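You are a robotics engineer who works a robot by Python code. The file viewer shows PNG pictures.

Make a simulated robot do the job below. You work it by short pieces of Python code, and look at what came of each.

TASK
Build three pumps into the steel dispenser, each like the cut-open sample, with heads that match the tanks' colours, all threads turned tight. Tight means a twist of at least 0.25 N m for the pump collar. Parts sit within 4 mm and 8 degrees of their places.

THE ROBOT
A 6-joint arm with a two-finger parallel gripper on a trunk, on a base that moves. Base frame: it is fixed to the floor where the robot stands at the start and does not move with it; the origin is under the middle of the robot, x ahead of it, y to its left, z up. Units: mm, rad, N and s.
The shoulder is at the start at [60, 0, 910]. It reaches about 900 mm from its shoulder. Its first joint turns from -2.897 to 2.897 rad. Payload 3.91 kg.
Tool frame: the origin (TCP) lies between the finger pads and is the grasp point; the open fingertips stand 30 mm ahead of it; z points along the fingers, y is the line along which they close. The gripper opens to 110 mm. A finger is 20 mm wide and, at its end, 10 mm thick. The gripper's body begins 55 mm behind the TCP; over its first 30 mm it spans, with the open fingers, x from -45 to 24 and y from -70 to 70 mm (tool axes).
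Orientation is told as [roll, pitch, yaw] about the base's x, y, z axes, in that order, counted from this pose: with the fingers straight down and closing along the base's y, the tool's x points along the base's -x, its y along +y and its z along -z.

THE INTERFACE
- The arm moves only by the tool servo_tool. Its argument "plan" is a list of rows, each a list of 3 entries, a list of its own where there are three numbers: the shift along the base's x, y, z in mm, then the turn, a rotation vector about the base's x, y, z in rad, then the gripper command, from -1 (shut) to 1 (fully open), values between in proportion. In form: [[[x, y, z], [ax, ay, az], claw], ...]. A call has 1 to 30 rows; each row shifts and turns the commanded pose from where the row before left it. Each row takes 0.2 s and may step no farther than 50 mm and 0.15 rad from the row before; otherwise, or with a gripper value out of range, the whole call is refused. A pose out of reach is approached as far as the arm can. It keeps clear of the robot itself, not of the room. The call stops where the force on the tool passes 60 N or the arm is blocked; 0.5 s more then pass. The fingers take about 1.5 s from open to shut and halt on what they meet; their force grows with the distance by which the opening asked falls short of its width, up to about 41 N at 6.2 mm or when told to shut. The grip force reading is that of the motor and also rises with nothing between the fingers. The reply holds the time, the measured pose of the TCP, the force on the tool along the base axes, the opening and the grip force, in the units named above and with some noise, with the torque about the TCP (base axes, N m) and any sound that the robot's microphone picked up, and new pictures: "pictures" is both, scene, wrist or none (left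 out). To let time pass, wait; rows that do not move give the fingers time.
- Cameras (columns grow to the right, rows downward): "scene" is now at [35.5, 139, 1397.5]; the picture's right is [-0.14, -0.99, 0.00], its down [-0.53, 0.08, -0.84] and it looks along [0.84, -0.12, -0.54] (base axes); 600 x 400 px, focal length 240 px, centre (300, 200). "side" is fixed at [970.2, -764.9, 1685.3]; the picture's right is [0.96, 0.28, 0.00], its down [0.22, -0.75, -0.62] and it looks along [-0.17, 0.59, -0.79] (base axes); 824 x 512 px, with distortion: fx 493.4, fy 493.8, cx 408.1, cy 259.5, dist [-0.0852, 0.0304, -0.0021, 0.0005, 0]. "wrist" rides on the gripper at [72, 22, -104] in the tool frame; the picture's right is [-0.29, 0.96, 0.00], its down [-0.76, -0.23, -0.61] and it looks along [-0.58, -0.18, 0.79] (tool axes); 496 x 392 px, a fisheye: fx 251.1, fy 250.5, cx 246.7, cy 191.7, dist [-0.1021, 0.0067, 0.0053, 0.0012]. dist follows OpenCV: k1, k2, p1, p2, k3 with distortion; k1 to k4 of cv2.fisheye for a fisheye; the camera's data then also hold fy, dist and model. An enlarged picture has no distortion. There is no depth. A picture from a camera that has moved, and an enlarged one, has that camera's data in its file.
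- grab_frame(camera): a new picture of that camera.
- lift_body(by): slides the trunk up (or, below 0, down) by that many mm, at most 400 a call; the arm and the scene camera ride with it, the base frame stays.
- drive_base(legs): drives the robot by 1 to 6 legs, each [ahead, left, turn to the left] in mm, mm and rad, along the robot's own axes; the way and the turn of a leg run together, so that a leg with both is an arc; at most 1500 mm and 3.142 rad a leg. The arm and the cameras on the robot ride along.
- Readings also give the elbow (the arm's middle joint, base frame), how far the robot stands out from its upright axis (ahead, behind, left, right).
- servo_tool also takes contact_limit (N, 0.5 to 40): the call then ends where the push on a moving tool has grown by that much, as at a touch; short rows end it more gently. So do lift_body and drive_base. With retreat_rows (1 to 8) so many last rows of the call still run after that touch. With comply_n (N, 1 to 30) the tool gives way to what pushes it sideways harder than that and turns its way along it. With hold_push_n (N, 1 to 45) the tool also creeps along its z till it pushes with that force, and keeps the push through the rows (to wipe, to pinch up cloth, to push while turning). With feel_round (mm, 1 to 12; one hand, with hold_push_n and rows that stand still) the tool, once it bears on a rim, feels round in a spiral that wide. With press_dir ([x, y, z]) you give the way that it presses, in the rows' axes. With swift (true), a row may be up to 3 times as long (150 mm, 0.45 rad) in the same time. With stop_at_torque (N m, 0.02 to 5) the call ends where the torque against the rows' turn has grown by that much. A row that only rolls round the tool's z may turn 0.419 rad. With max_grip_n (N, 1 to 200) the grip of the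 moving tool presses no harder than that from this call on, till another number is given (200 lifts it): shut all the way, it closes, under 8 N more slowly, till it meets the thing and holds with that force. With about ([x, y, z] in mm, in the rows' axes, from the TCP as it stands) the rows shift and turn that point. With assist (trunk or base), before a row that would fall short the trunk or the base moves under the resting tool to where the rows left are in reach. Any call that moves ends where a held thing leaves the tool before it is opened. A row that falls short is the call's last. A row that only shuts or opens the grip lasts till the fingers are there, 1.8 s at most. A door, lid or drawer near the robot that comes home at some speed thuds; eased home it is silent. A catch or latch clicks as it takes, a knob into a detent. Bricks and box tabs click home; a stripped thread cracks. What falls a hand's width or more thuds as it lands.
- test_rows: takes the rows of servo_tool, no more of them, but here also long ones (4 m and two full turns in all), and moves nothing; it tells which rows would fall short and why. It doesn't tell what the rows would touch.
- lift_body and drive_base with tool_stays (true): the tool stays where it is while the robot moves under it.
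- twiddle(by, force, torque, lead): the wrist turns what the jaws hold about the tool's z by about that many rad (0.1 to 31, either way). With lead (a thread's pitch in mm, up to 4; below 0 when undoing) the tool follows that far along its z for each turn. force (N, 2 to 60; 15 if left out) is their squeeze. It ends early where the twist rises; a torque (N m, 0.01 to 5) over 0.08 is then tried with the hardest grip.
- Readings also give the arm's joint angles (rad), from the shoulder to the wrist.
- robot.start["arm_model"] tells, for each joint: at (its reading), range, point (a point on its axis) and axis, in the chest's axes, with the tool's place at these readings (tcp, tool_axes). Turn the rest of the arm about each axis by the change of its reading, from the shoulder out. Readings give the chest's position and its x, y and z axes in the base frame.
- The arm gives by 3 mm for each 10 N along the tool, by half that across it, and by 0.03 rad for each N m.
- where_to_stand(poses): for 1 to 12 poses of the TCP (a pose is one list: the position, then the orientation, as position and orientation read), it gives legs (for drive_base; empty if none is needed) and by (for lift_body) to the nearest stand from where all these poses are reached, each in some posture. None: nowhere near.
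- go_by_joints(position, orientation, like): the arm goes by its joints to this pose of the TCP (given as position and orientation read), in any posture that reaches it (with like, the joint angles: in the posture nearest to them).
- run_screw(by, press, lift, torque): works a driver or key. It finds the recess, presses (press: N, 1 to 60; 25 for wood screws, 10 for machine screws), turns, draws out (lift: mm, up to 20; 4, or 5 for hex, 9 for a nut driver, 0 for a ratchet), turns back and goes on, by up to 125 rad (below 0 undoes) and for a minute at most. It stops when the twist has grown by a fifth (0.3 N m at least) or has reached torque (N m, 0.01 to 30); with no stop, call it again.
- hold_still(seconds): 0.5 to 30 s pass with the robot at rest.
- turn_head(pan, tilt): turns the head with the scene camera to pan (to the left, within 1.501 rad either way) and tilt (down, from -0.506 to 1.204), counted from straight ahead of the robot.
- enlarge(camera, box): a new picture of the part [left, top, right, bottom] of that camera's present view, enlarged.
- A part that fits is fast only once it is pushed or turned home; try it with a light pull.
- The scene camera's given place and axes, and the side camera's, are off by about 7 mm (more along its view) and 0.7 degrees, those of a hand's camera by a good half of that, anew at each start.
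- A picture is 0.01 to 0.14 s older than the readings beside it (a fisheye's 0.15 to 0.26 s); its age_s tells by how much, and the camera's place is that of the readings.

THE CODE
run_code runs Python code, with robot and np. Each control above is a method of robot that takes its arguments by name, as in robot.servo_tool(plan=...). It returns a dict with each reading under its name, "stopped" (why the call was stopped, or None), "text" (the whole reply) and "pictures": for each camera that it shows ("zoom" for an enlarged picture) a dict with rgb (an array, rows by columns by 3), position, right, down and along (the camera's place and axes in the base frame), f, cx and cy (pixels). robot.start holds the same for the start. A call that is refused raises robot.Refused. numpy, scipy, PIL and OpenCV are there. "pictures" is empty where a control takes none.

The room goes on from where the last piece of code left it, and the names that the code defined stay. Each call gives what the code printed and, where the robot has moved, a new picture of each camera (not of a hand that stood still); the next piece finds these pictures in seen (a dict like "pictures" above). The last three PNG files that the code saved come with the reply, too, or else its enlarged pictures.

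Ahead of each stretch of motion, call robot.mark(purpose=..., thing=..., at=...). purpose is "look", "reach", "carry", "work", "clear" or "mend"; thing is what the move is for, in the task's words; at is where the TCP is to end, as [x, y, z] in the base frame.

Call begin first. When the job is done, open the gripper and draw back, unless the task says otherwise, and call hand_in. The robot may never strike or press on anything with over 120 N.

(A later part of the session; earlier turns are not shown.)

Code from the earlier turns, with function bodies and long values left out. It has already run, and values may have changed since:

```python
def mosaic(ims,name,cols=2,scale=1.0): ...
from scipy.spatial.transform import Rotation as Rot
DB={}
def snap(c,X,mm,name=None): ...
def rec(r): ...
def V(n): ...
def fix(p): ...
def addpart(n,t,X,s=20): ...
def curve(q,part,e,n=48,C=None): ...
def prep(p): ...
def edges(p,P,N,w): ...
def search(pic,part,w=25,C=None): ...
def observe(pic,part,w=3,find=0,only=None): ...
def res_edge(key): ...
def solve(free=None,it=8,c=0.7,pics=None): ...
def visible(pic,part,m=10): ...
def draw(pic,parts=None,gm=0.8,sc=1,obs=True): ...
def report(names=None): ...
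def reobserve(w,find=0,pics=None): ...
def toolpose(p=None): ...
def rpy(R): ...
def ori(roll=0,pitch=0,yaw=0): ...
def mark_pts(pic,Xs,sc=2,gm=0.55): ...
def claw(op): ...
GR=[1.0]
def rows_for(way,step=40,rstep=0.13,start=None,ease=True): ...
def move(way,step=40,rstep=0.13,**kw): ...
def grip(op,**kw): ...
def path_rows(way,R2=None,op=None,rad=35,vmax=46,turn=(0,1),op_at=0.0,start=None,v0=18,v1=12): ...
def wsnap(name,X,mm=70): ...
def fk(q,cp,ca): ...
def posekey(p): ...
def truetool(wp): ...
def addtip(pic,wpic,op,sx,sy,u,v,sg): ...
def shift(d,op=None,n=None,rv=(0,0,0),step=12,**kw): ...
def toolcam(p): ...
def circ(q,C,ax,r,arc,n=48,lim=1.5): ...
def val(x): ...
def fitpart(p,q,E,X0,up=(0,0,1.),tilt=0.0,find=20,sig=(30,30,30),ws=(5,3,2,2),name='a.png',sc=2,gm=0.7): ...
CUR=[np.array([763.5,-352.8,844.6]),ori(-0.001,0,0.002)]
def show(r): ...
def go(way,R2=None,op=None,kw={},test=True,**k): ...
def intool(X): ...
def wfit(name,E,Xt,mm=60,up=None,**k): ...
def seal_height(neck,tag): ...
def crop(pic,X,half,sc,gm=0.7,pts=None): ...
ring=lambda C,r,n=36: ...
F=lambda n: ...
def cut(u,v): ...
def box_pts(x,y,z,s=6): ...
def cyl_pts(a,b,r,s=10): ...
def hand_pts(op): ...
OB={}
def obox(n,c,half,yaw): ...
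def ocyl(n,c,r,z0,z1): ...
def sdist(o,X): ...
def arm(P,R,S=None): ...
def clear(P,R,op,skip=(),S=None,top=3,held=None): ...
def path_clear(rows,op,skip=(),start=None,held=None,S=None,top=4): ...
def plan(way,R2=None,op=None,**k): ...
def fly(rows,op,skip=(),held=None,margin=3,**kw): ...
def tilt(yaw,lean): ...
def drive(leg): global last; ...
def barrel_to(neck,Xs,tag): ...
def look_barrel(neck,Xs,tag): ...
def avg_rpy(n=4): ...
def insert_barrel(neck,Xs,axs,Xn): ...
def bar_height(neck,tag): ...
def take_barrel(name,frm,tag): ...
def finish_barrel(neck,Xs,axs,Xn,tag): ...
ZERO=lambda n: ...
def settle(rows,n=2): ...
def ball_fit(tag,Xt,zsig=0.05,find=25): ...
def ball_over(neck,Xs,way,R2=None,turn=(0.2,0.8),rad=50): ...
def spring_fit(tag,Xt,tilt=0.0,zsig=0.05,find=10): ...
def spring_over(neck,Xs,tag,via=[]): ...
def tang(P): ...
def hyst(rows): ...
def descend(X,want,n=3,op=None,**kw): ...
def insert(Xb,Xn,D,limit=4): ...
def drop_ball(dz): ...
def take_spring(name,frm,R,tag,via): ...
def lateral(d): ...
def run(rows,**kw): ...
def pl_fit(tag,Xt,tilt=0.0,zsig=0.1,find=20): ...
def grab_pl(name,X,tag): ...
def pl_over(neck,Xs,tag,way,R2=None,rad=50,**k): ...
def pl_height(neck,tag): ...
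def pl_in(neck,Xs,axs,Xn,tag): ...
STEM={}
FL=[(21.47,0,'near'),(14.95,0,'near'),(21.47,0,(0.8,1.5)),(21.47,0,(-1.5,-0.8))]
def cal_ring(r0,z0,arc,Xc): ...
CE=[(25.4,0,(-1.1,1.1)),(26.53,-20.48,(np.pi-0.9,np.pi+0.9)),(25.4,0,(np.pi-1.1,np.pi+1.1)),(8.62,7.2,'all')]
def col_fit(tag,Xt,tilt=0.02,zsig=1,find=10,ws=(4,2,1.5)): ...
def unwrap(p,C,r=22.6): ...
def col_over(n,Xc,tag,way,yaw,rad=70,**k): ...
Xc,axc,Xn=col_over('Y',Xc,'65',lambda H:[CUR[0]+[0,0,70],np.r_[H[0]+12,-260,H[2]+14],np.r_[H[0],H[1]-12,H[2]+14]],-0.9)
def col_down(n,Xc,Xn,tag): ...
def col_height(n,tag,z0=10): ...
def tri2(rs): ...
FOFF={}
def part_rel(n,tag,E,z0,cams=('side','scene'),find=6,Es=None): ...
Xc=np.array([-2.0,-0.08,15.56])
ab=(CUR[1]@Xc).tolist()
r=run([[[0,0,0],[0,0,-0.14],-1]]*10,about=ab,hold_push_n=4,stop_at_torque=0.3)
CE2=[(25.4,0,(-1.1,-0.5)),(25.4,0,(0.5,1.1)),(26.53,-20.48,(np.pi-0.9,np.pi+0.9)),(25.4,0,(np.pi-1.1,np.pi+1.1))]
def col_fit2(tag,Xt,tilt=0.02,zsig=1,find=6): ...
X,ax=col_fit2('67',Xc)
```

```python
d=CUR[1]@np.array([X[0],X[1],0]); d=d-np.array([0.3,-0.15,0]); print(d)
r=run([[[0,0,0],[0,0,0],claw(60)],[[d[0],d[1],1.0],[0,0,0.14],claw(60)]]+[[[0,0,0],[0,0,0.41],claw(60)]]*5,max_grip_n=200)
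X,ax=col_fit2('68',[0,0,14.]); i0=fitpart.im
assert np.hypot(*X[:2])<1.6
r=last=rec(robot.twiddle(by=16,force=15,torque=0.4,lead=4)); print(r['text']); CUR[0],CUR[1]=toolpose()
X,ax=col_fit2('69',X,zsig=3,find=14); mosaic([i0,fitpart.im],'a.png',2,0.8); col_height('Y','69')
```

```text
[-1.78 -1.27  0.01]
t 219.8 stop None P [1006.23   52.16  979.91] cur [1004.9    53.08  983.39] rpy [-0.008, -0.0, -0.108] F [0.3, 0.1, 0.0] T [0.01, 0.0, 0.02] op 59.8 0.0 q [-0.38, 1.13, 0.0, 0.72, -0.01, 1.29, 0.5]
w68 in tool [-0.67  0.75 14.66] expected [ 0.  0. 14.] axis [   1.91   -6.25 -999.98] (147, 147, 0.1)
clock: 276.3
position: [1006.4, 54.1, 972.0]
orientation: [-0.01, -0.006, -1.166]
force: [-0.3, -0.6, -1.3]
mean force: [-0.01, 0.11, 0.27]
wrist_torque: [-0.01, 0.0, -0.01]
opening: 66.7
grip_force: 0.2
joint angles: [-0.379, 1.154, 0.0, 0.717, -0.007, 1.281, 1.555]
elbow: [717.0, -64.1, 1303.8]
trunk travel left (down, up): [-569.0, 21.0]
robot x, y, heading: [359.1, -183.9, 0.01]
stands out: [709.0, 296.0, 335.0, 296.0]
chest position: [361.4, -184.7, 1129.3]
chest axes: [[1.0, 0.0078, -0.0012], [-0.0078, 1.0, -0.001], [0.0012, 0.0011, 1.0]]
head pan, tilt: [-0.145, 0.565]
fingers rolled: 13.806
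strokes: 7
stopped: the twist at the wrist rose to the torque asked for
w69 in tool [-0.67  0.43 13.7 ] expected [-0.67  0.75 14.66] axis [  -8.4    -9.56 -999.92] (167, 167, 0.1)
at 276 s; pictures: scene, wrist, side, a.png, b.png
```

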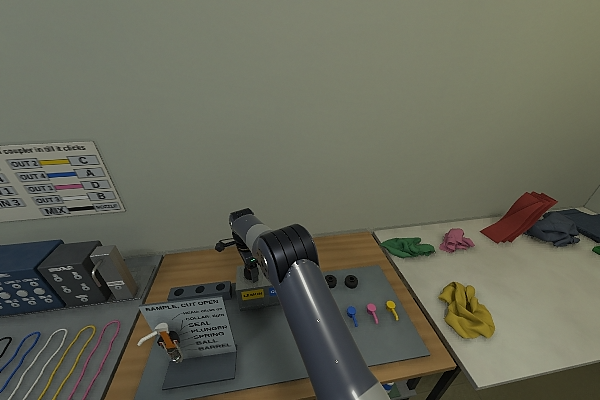

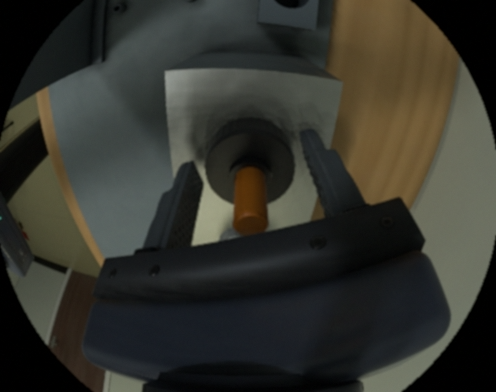

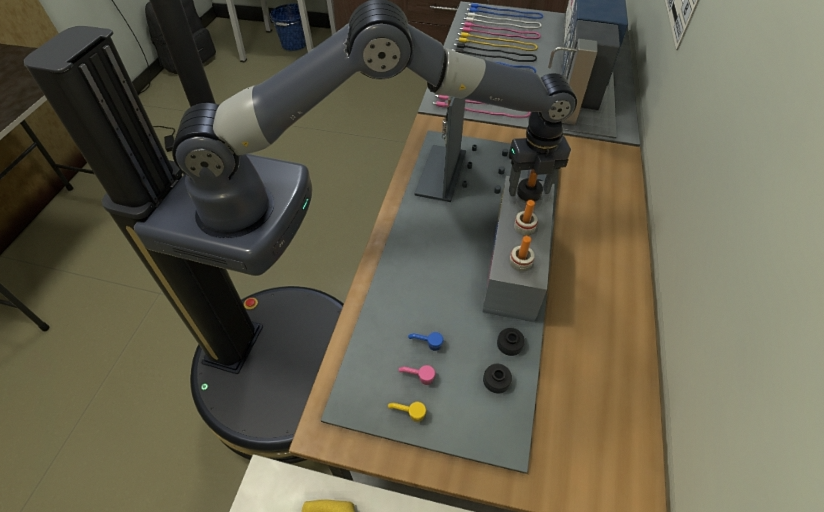

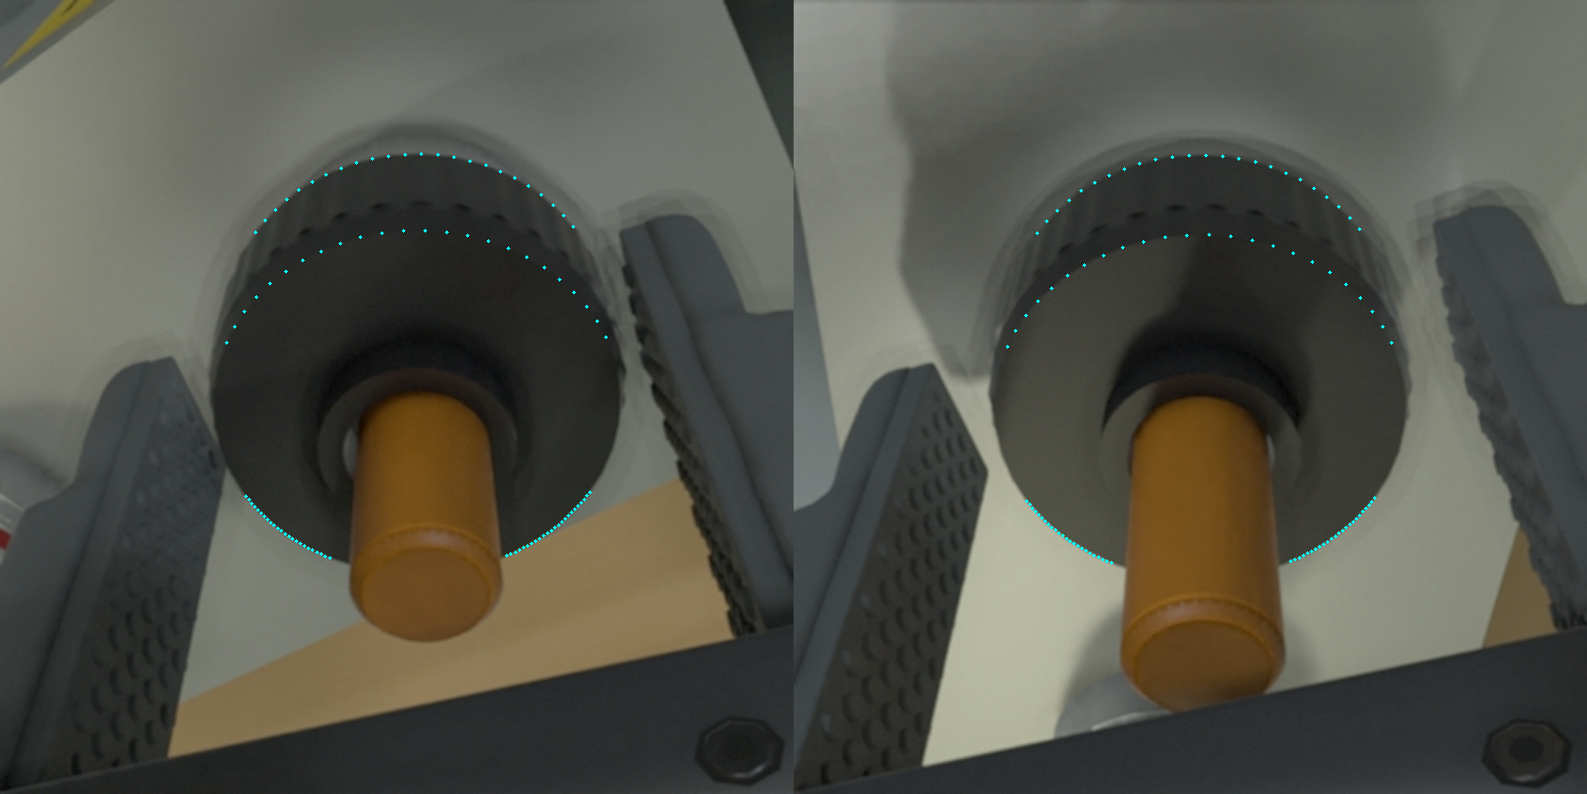

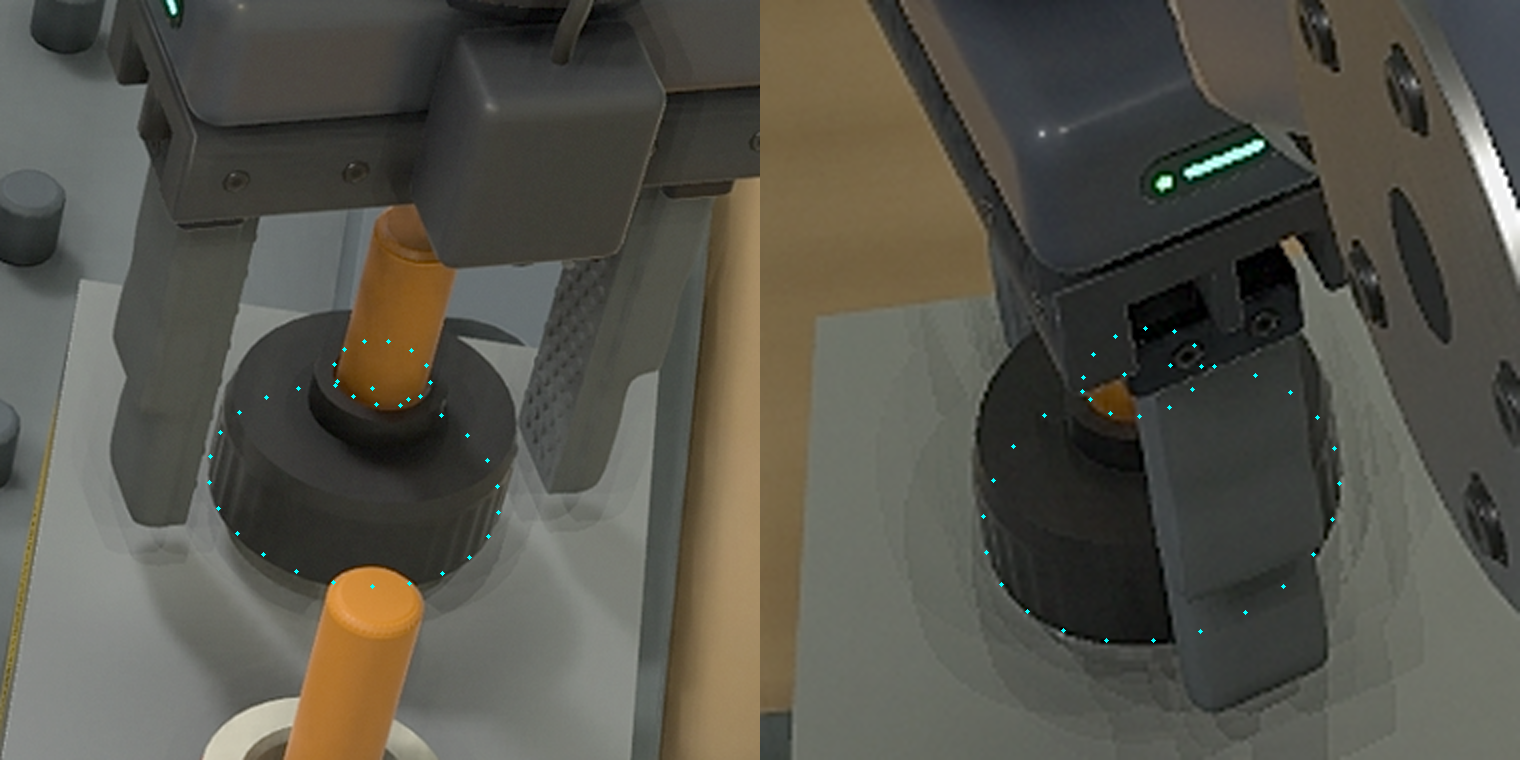

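```python
GR[0]=claw(67)
def after_twiddle(n,X):
    yaw=rpy(toolpose()[1])[2]; CUR[1]=ori(yaw=yaw+0.003)
    CUR[0]=V('neck'+n)+[0,0,7.4+4.5]-CUR[1]@X; ocyl('collar'+n,V('neck'+n),26.6,937,958.2); print('anchored',CUR[0],yaw)
def to_collar(n,name,yaw,tag):
    H=V(name)+[0,0,15+26]; P=CUR[0].copy()
    robot.mark(purpose='clear',thing='pump collar',at=(P+[0,0,70]).tolist())
    R2=ori(yaw=yaw); dy=yaw-rpy(CUR[1])[2]
    rows=settle(plan([P+[0,0,88],np.r_[H[0],min(H[1]+40,-235),P[2]+88],H+[0,0,50],H],(0,0,dy),op=68,rad=45,v0=14,turn=(0.03,0.88)),2)
    c=path_clear(rows,68,[]); print(len(rows),c); assert c[0][0]>3
    t=robot.test_rows(plan=rows[:30])['text']; assert t.startswith('every row'),t
    return rows,H
after_twiddle('Y',X)
rows,H=to_collar('Y','col2',1.5,'70')
print(np.array([r[0]+[r[1][2]] for r in rows]))
```

```text
anchored [1005.24   53.55  971.68] -1.163614201888652
25 [(7.0, 'finger', 'collarY', 0), (7.3, 'finger', 'col2', 22), (10.7, 'finger', 'neckY', 0), (22.4, 'finger', 'disp', 0)]
[[  0.     0.    21.32   0.02]
 [  0.01  -0.27  26.74   0.14]
 [  0.35  -7.75  25.12   0.14]
 [  1.01 -22.31  13.37   0.14]
 [  1.21 -26.61   1.46   0.14]
 [  1.21 -26.72   0.     0.14]
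 [  1.21 -26.72   0.     0.14]
 [  1.21 -26.72   0.     0.14]
 [  1.21 -26.72   0.     0.14]
 [  1.21 -26.72   0.     0.14]
 [  1.21 -26.72   0.     0.14]
 [  1.21 -26.72   0.     0.14]
 [  1.21 -26.72   0.     0.14]
 [  1.21 -26.72   0.     0.14]
 [  1.18 -26.54  -2.17   0.14]
 [  0.89 -23.19 -12.54   0.14]
 [  0.35 -14.08 -22.4    0.14]
 [  0.02  -7.77 -25.58   0.14]
 [  0.    -7.38 -25.71   0.14]
 [  0.    -7.38 -25.71   0.14]
 [  0.    -6.44 -33.38   0.02]
 [  0.    -0.82 -25.82   0.  ]
 [  0.     0.   -16.1    0.  ]
 [  0.     0.     0.     0.  ]
 [  0.     0.     0.     0.  ]]
at 276 s; pictures: scene, wrist, side
```

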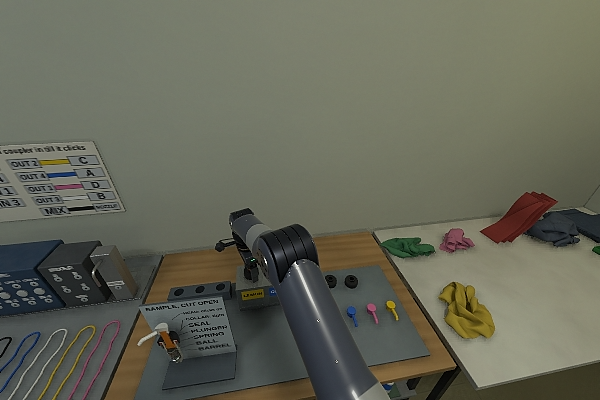

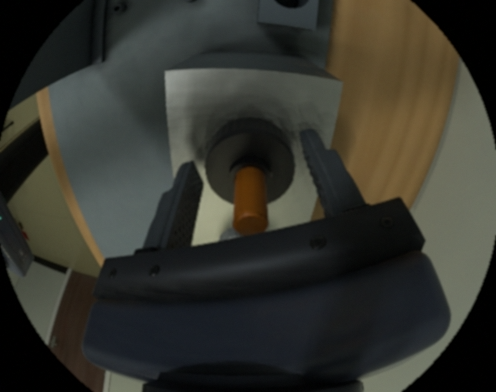

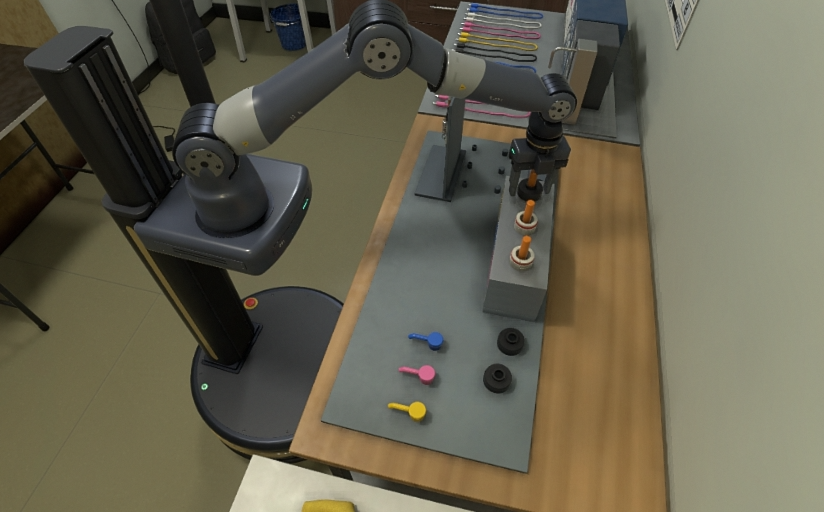

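```python
robot.mark(purpose='reach',thing='pump collar',at=(V('col2')+[0,0,15]).tolist())
run(rows)
X,ax=col_fit('70',intool(V('col2')),tilt=0.0,find=20); mosaic([fitpart.im],'a.png',1,0.8)
snap('side',V('neckY')+[0,0,17],60,'s70'); snap('scene',V('neckY')+[0,0,17],60,'c70')
CS=[(26.53,-20.48,(np.pi-1.3,np.pi+1.3)),(25.4,0,(-1.3,-0.5)),(25.4,0,(0.5,1.3))]
part_rel('Y','70',CS,4.5)
```

```text
t 282.0 stop None P [1023.17 -337.86  868.71] cur [1021.17 -337.43  870.27] rpy [-0.008, -0.006, 1.493] F [-0.1, 0.3, -0.2] T [-0.01, 0.02, 0.03] op 67.6 0.0 q [0.26, 1.28, 0.0, 0.8, 0.01, 1.06, -1.75]
   >> mean force: [0.12, 0.06, 0.06]
w70 in tool [-0.82  1.52 40.91] expected [ 0.  0. 41.] axis [   -0.    -0. -1000.] (160, 167, 0.33)
side [ 0.6  -2.02  4.5 ] (132, 133, 0.08)
scene [-0.13 -0.84  4.5 ] (144, 144, 0.06)
rel. flange top [ 0.7  -0.75  3.47] [0.1, 0.1]
at 282 s; pictures: scene, wrist, side, a.png, b.png
```

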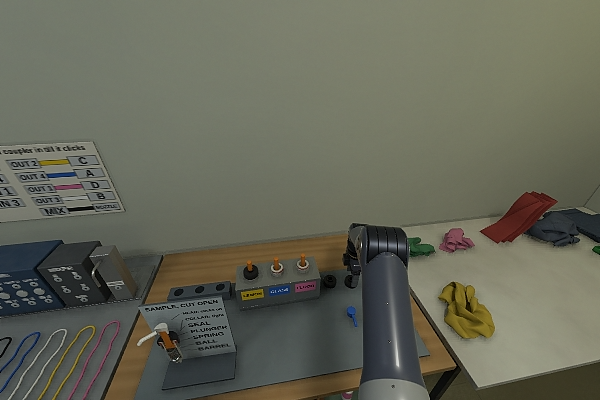

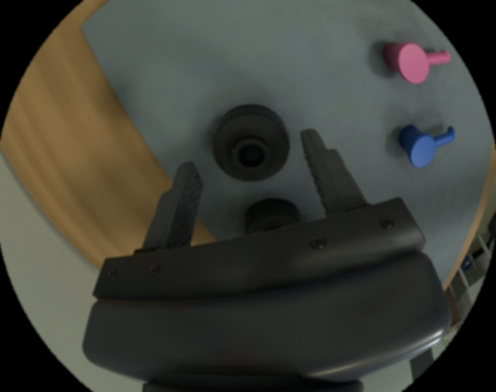

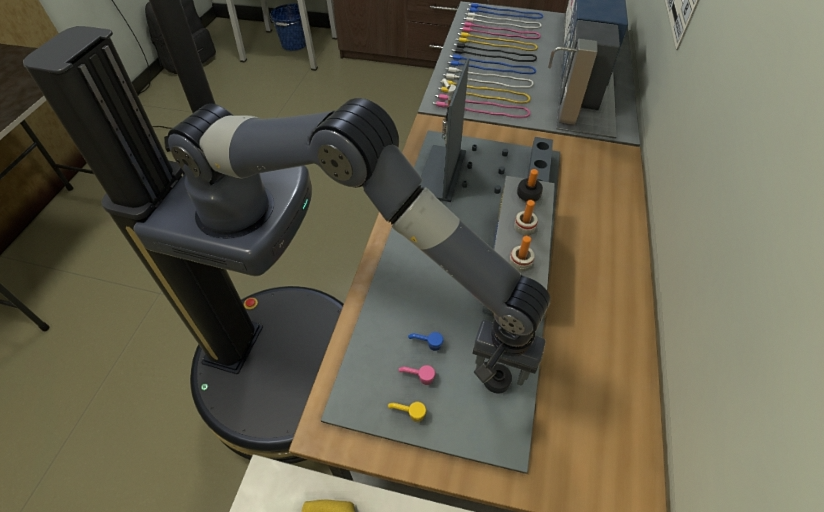

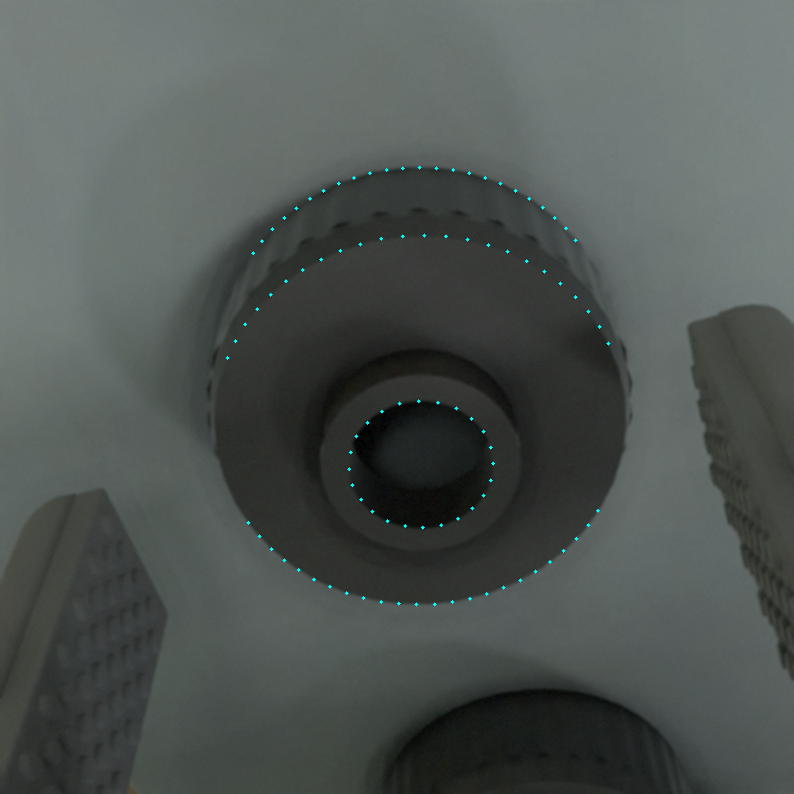

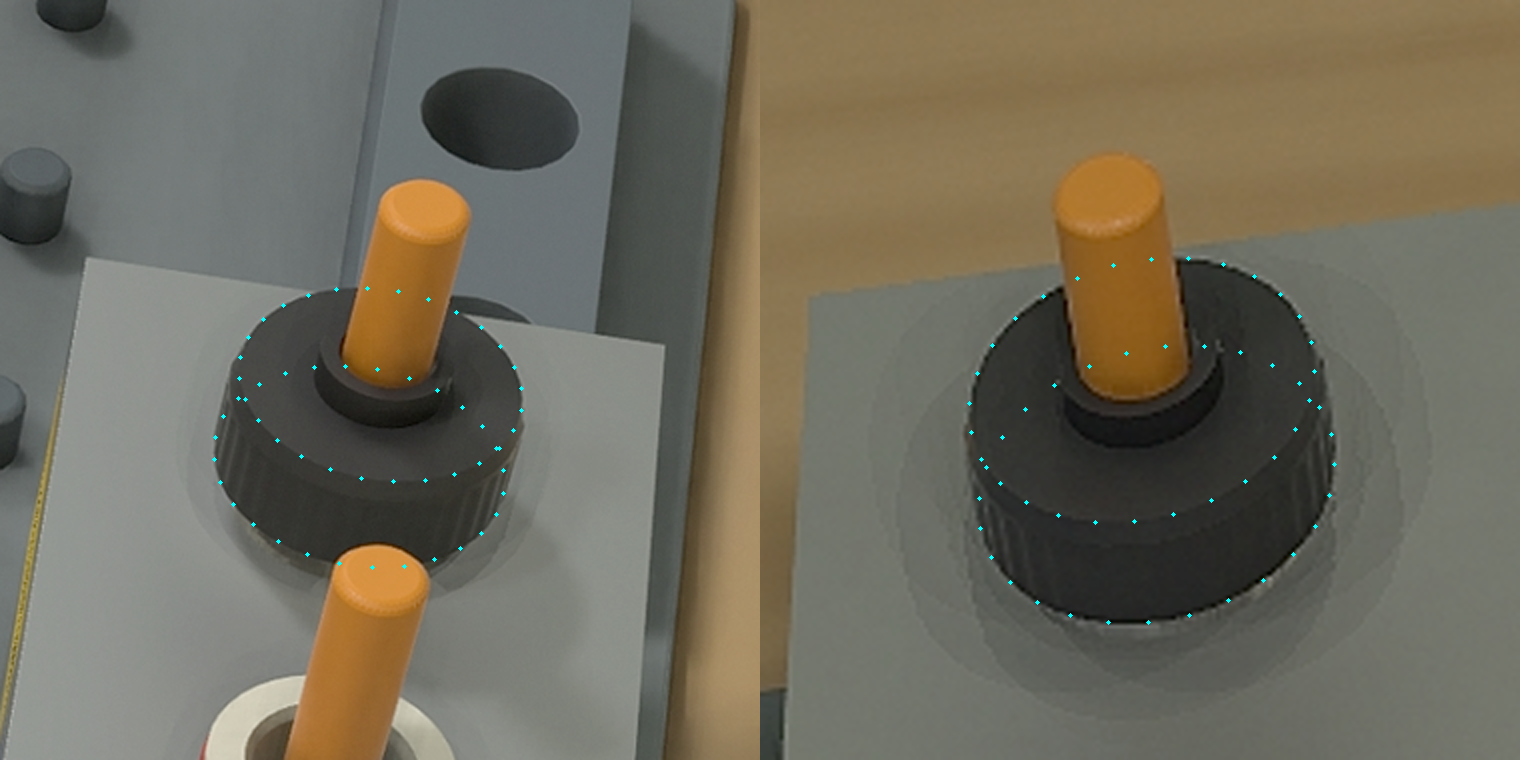

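```python
def grab_col(name,X,tag,lev=(0,0)):
    d=CUR[1]@(np.array(X)-[0,0,15.]); lat=lateral(d); c=GR[0]; rv=np.array([lev[0],lev[1],0.])
    keep=CUR[1].copy(); run([[(lat*(i==0)+[0,0,d[2]*w]).tolist(),(rv*(i==0)).tolist(),c] for i,w in enumerate([.4,.4,.2])]); CUR[1]=keep
    grip(0,max_grip_n=30); assert 49<last['opening']<54
    Xc,ax=col_fit(tag,[0,0,15.]); OB.pop(name); CUR[0]=V(name)-CUR[1]@Xc; return Xc
Xc=grab_col('col2',X,'71',lev=(0.007,0.005))
Xc,axc,Xn=col_over('B',Xc,'72',lambda H:[CUR[0]+[0,0,70],np.r_[H[0]+8,-255,H[2]+14],np.r_[H[0],H[1]-12,H[2]+14]],2.85,rad=60)
```

```text
t 283.0 stop None P [1021.59 -334.58  843.14] cur [1019.58 -337.02  844.36] rpy [-0.006, -0.013, 1.496] F [0.5, -0.4, 1.0] T [-0.04, 0.0, 0.01] op 67.6 0.0 q [0.26, 1.32, 0.0, 0.79, 0.02, 1.03, -1.75]
t 284.0 stop None P [1021.25 -335.87  843.63] cur [1019.58 -337.02  844.36] rpy [-0.001, -0.013, 1.495] F [0.3, 0.5, 0.0] T [-0.01, -0.02, -0.03] op 50.6 27.0 q [0.26, 1.32, 0.0, 0.79, 0.01, 1.03, -1.75]
   >> mean force: [-0.2, 0.09, -0.15]
w71 in tool [ 2.04 -0.08 14.95] expected [ 0.  0. 15.] axis [ -10.85    0.74 -999.94] (159, 161, 0.18)
clearance [(16.4, 'held', 'stemB', 11), (19.3, 'finger', 'stemB', 11), (19.7, 'held', 'stemP', 7), (23.7, 'finger', 'stemP', 7)]
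t 287.5 stop None P [1009.06  -41.68 1040.02] cur [1008.95  -41.07 1042.13] rpy [-0.006, -0.018, 2.842] F [0.8, 0.0, -0.3] T [0.0, -0.01, -0.02] op 50.6 26.7 q [-0.22, 0.98, 0.0, 0.83, 0.01, 1.34, -2.61]
   >> mean force: [-0.01, 0.02, -0.46]
w72 in tool [ 3.49  0.34 15.05] expected [ 2.04 -0.08 14.95] axis [ -20.54   -7.4  -999.76] (28, 36, 0.59)
w72n in tool [ 2.81 -1.03 88.46] expected [ 2.04 -0.08 88.65] axis [   -0.    -0. -1000.] (90, 93, 0.16)
offset (base) [ -0.26   1.52 -73.41]
at 288 s; pictures: scene, wrist, side, a.png, b.png
```

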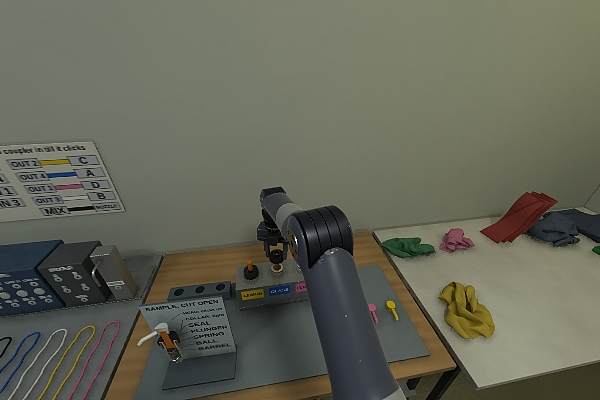

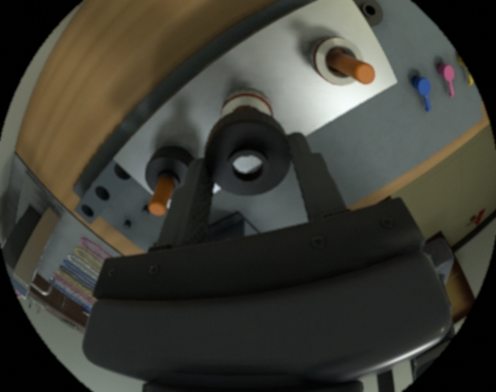

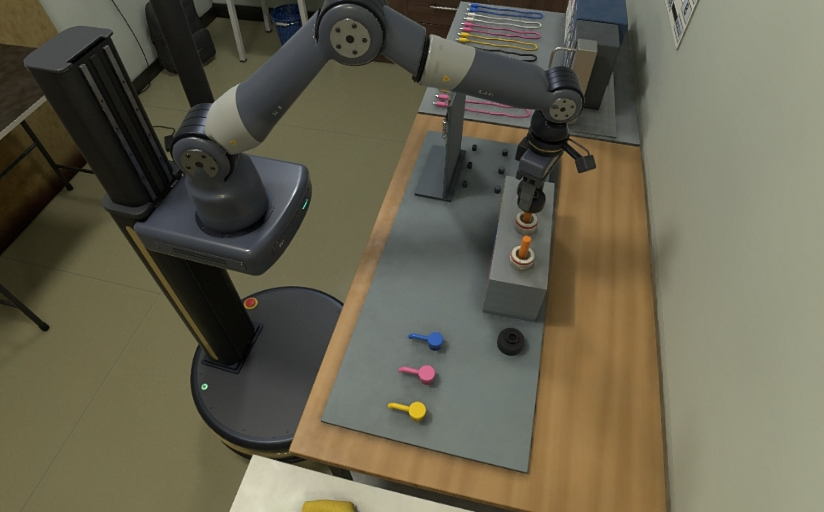

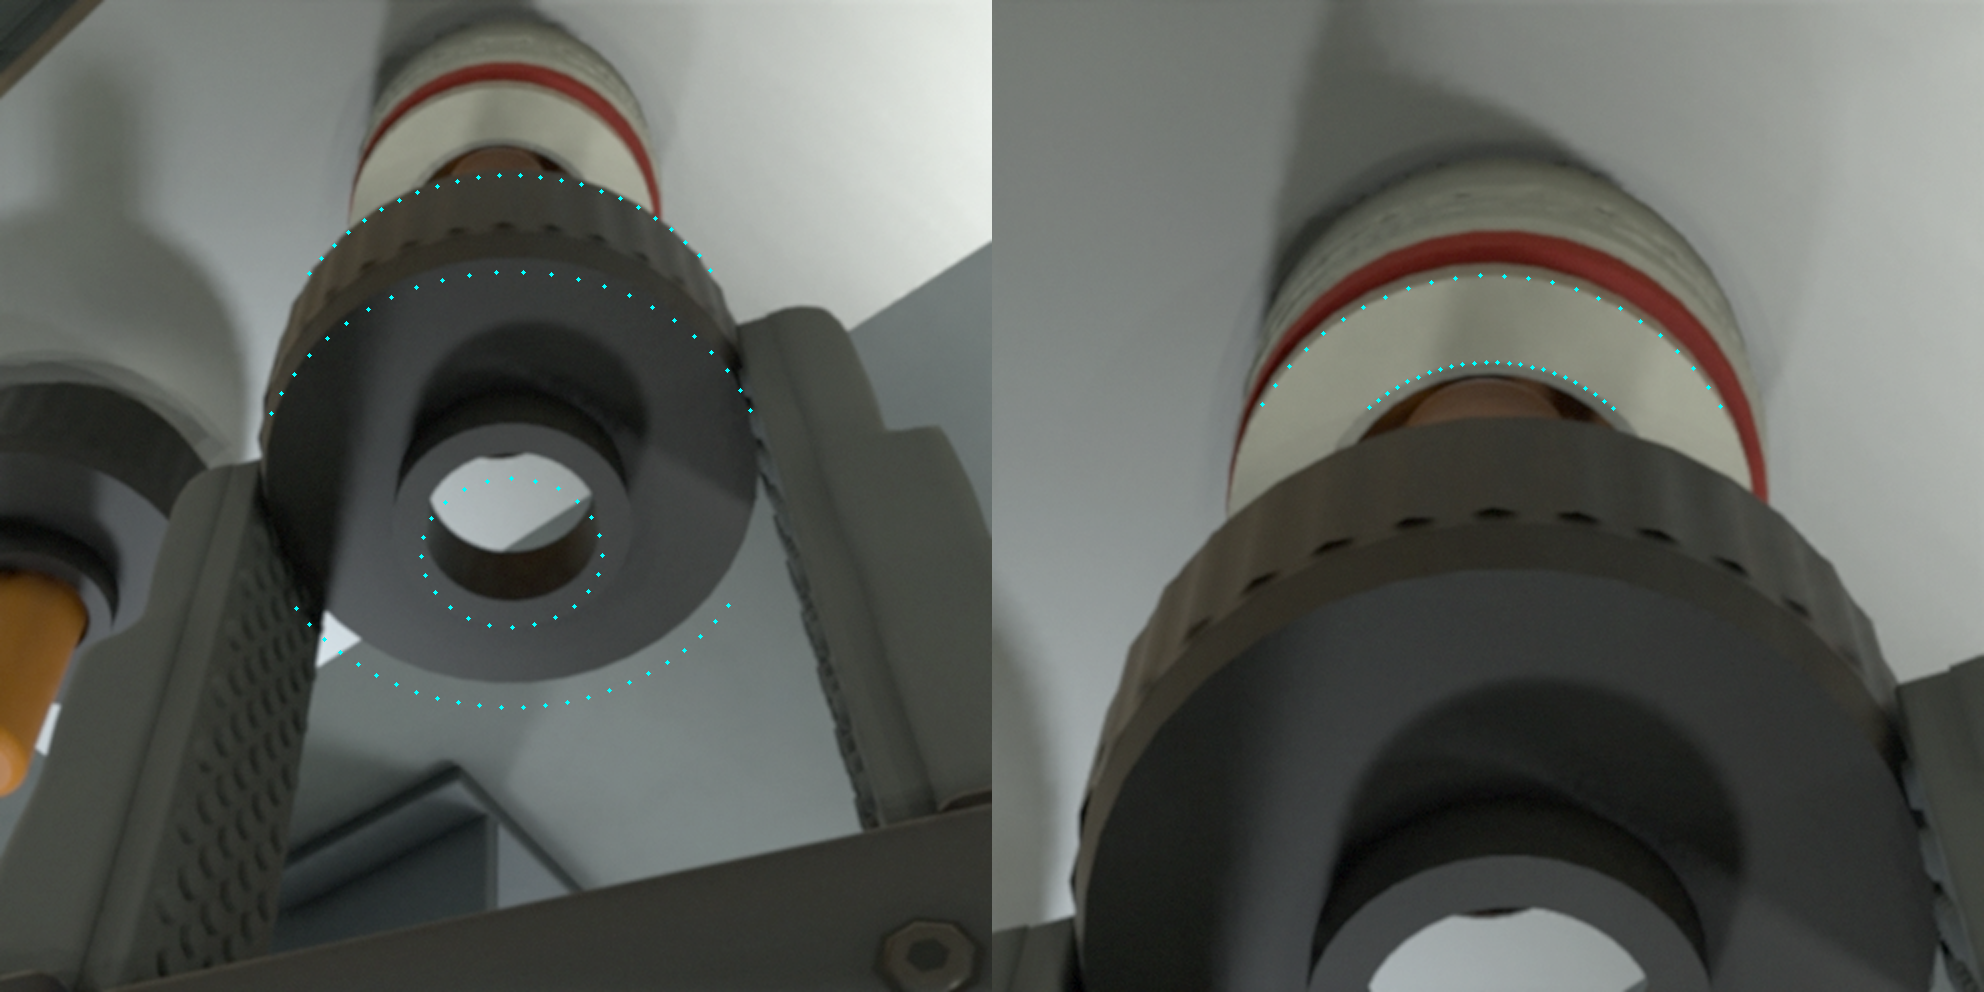

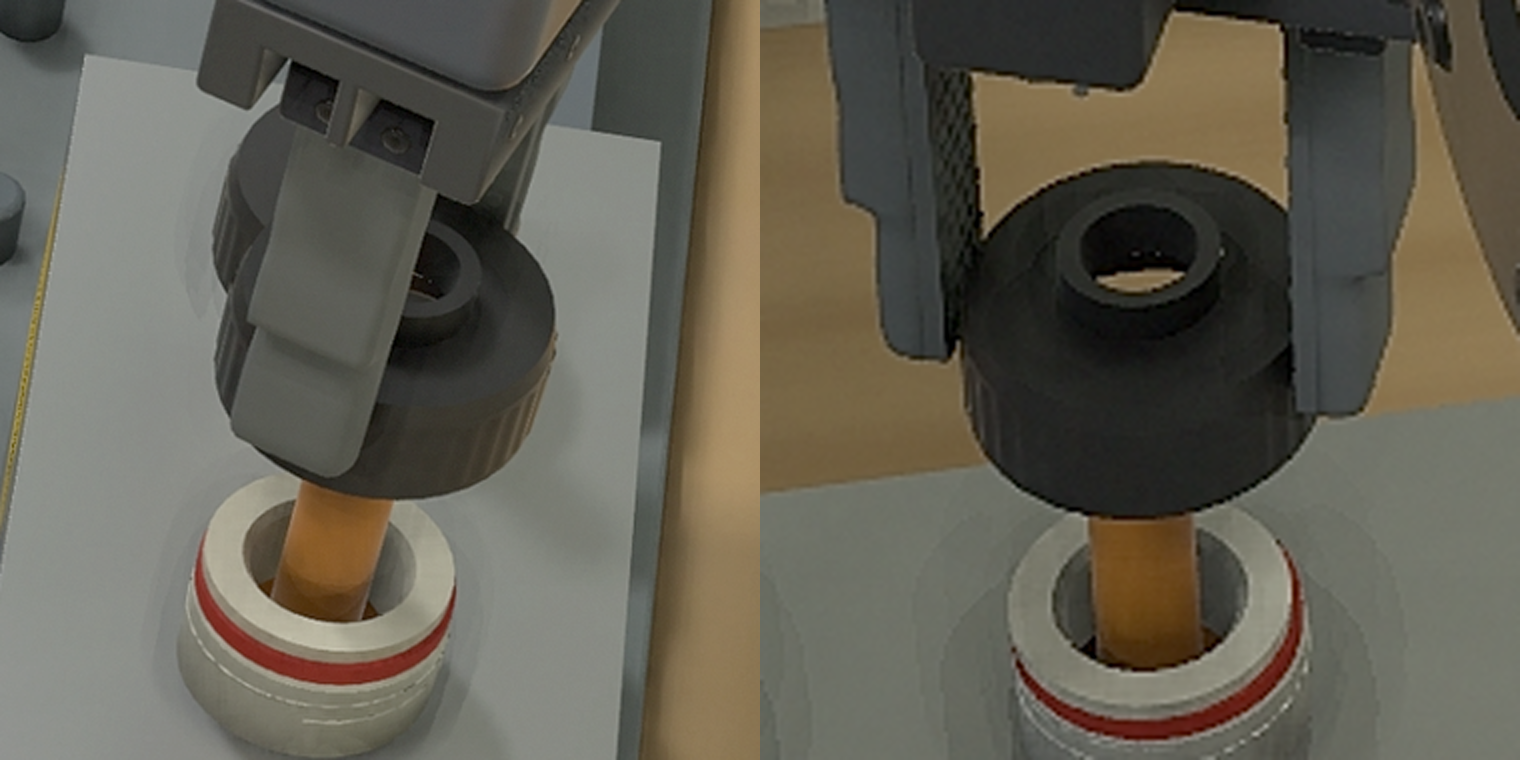

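```python
p=DB['w72']; q=toolcam(p)
for X0 in ([3,0,20.],[4,0,17.]):
    X,ax=fitpart(p,q,CE,X0,up=np.array([0,0,-1.]),tilt=0.2,find=16,sig=(30,30,10),ws=(8,5,3,2,1.5)); print(X,ax*1000,fitpart.q)
i0=fitpart.im
p=DB['w71']; X1,ax1=fitpart(p,toolcam(p),CE,[2,0,15.],up=np.array([0,0,-1.]),tilt=0.2,find=6,sig=(30,30,10),ws=(4,2,1.5)); print('at the grasp',X1,ax1*1000,fitpart.q)
mosaic([fitpart.im,i0],'a.png')
Rm=Rot.from_matrix([toolpose()[1] for i in range(6)]).mean().as_matrix(); print('tool z in base',Rm[:,2]*1000,'collar axis in base',Rm@ax*1000)
X2,ax2=col_fit('73',X,tilt=0.2,zsig=10,find=8)
```

```text
[ 2.07 -0.04 21.67] [  -6.17    2.72 -999.98] (155, 171, 0.16)
[ 2.07 -0.04 21.67] [  -6.17    2.71 -999.98] (155, 171, 0.16)
at the grasp [ 2.04 -0.08 14.95] [ -11.      0.81 -999.94] (159, 161, 0.18)
tool z in base [ -14.9    11.15 -999.83] collar axis in base [  8.21 -11.93 999.9 ]
w73 in tool [ 2.05 -0.06 21.74] expected [ 2.07 -0.04 21.67] axis [  -6.56    3.13 -999.97] (150, 170, 0.19)
at 288 s; pictures: a.png
```

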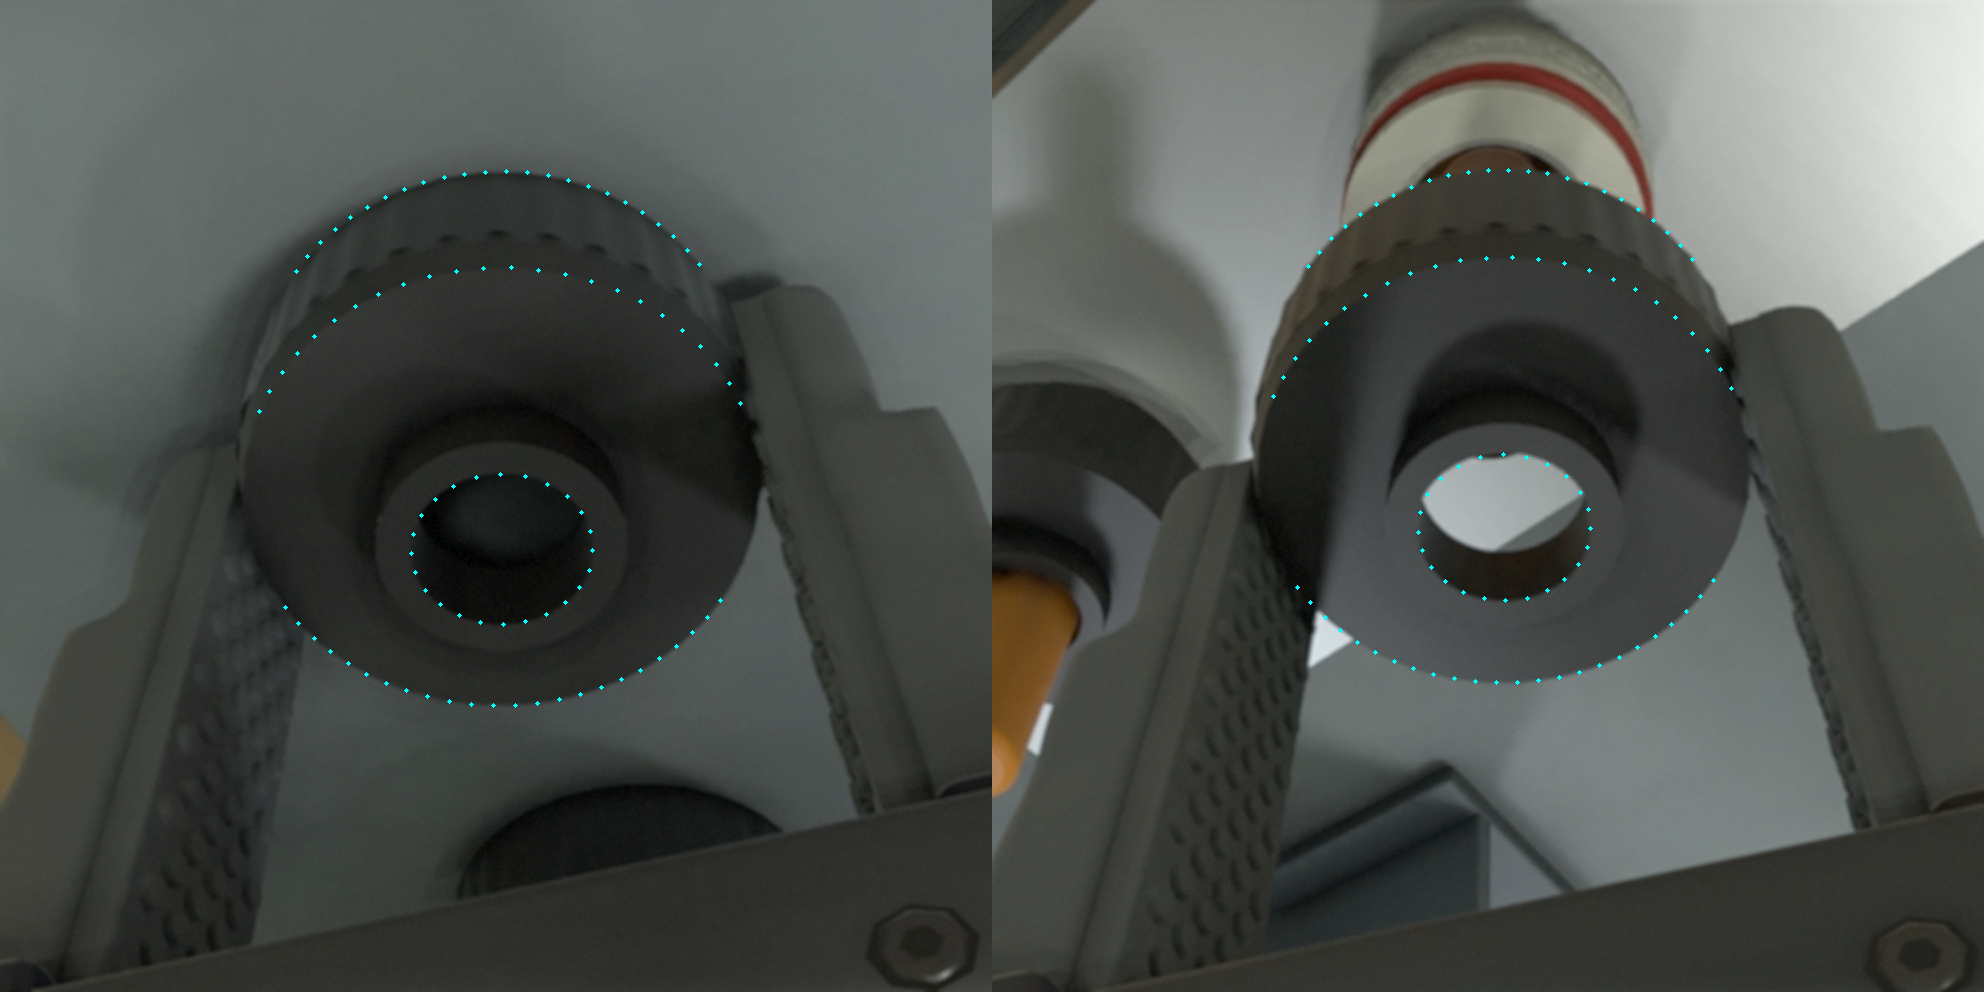

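```python
def meanR(n=6): return Rot.from_matrix([toolpose()[1] for i in range(n)]).mean().as_matrix()
def level_rv(Rm):
    up=Rm.T@[0,0,1.]+[0,0.003,0]; u=Rm@up     # true upright in the readings' frame (the roll reads 3 mrad low)
    return np.cross(-Rm[:,2],u/np.linalg.norm(u))
def col_down(n,Xc,Xn):
    N=V('neck'+n)+[0,0,7.4]; Rm=meanR(); rv=level_rv(Rm); Rt=Rot.from_rotvec(-rv).as_matrix()@ori(yaw=rpy(Rm)[2])
    d=Rt@(Xn-Xc)-np.cross(rv,Rt@Xc); CUR[0]=N-Rt@Xn
    lat=lateral(d); D=-d[2]-9; print('level',rv*1000,'offset',d,'commanded',lat)
    r=run([[[lat[0],lat[1],-6],rv.tolist(),-1]]+[[[0,0,-(D-6)/2],[0,0,0],-1]]*2,contact_limit=5); return r
Xc=X2
r=col_down('B',Xc,Xn)
X,ax=col_fit2('74',Xc,zsig=5,find=16); mosaic([fitpart.im],'a.png',1,0.8); col_height('B','74')
print('collar top over flange',(CUR[0]+CUR[1]@X-V('neckB'))-[0,0,7.4])
```

```text
level [ -8.29 -15.79  -0.05] offset [ -0.39   1.44 -66.75] commanded [-0.19  0.62  0.  ]
t 290.5 stop stopped in row 3: the force on the tool changed by as much as was asked; the commanded pose now lies on the row's line, as far along as the tool got P [1007.69  -42.37  992.16] cur [1007.64  -42.19  992.22] rpy [-0.007, 0.008, 2.843] F [0.4, 0.0, 0.4] T [-0.01, -0.01, 0.04] op 50.6 23.9 q [-0.23, 1.03, 0.0, 0.9, 0.0, 1.2, -2.61]
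   >> stopped in row 3: the force on the tool changed by as much as was asked; the commanded pose now lies on the row's line, as far along as the tool got
w74 in tool [ 2.26 -0.12 21.96] expected [ 2.05 -0.06 21.74] axis [   5.71   -4.32 -999.97] (168, 168, 0.15)
collar top over flange [-0.86 -1.07 16.81]
at 291 s; pictures: scene, wrist, side, a.png, b.png
```

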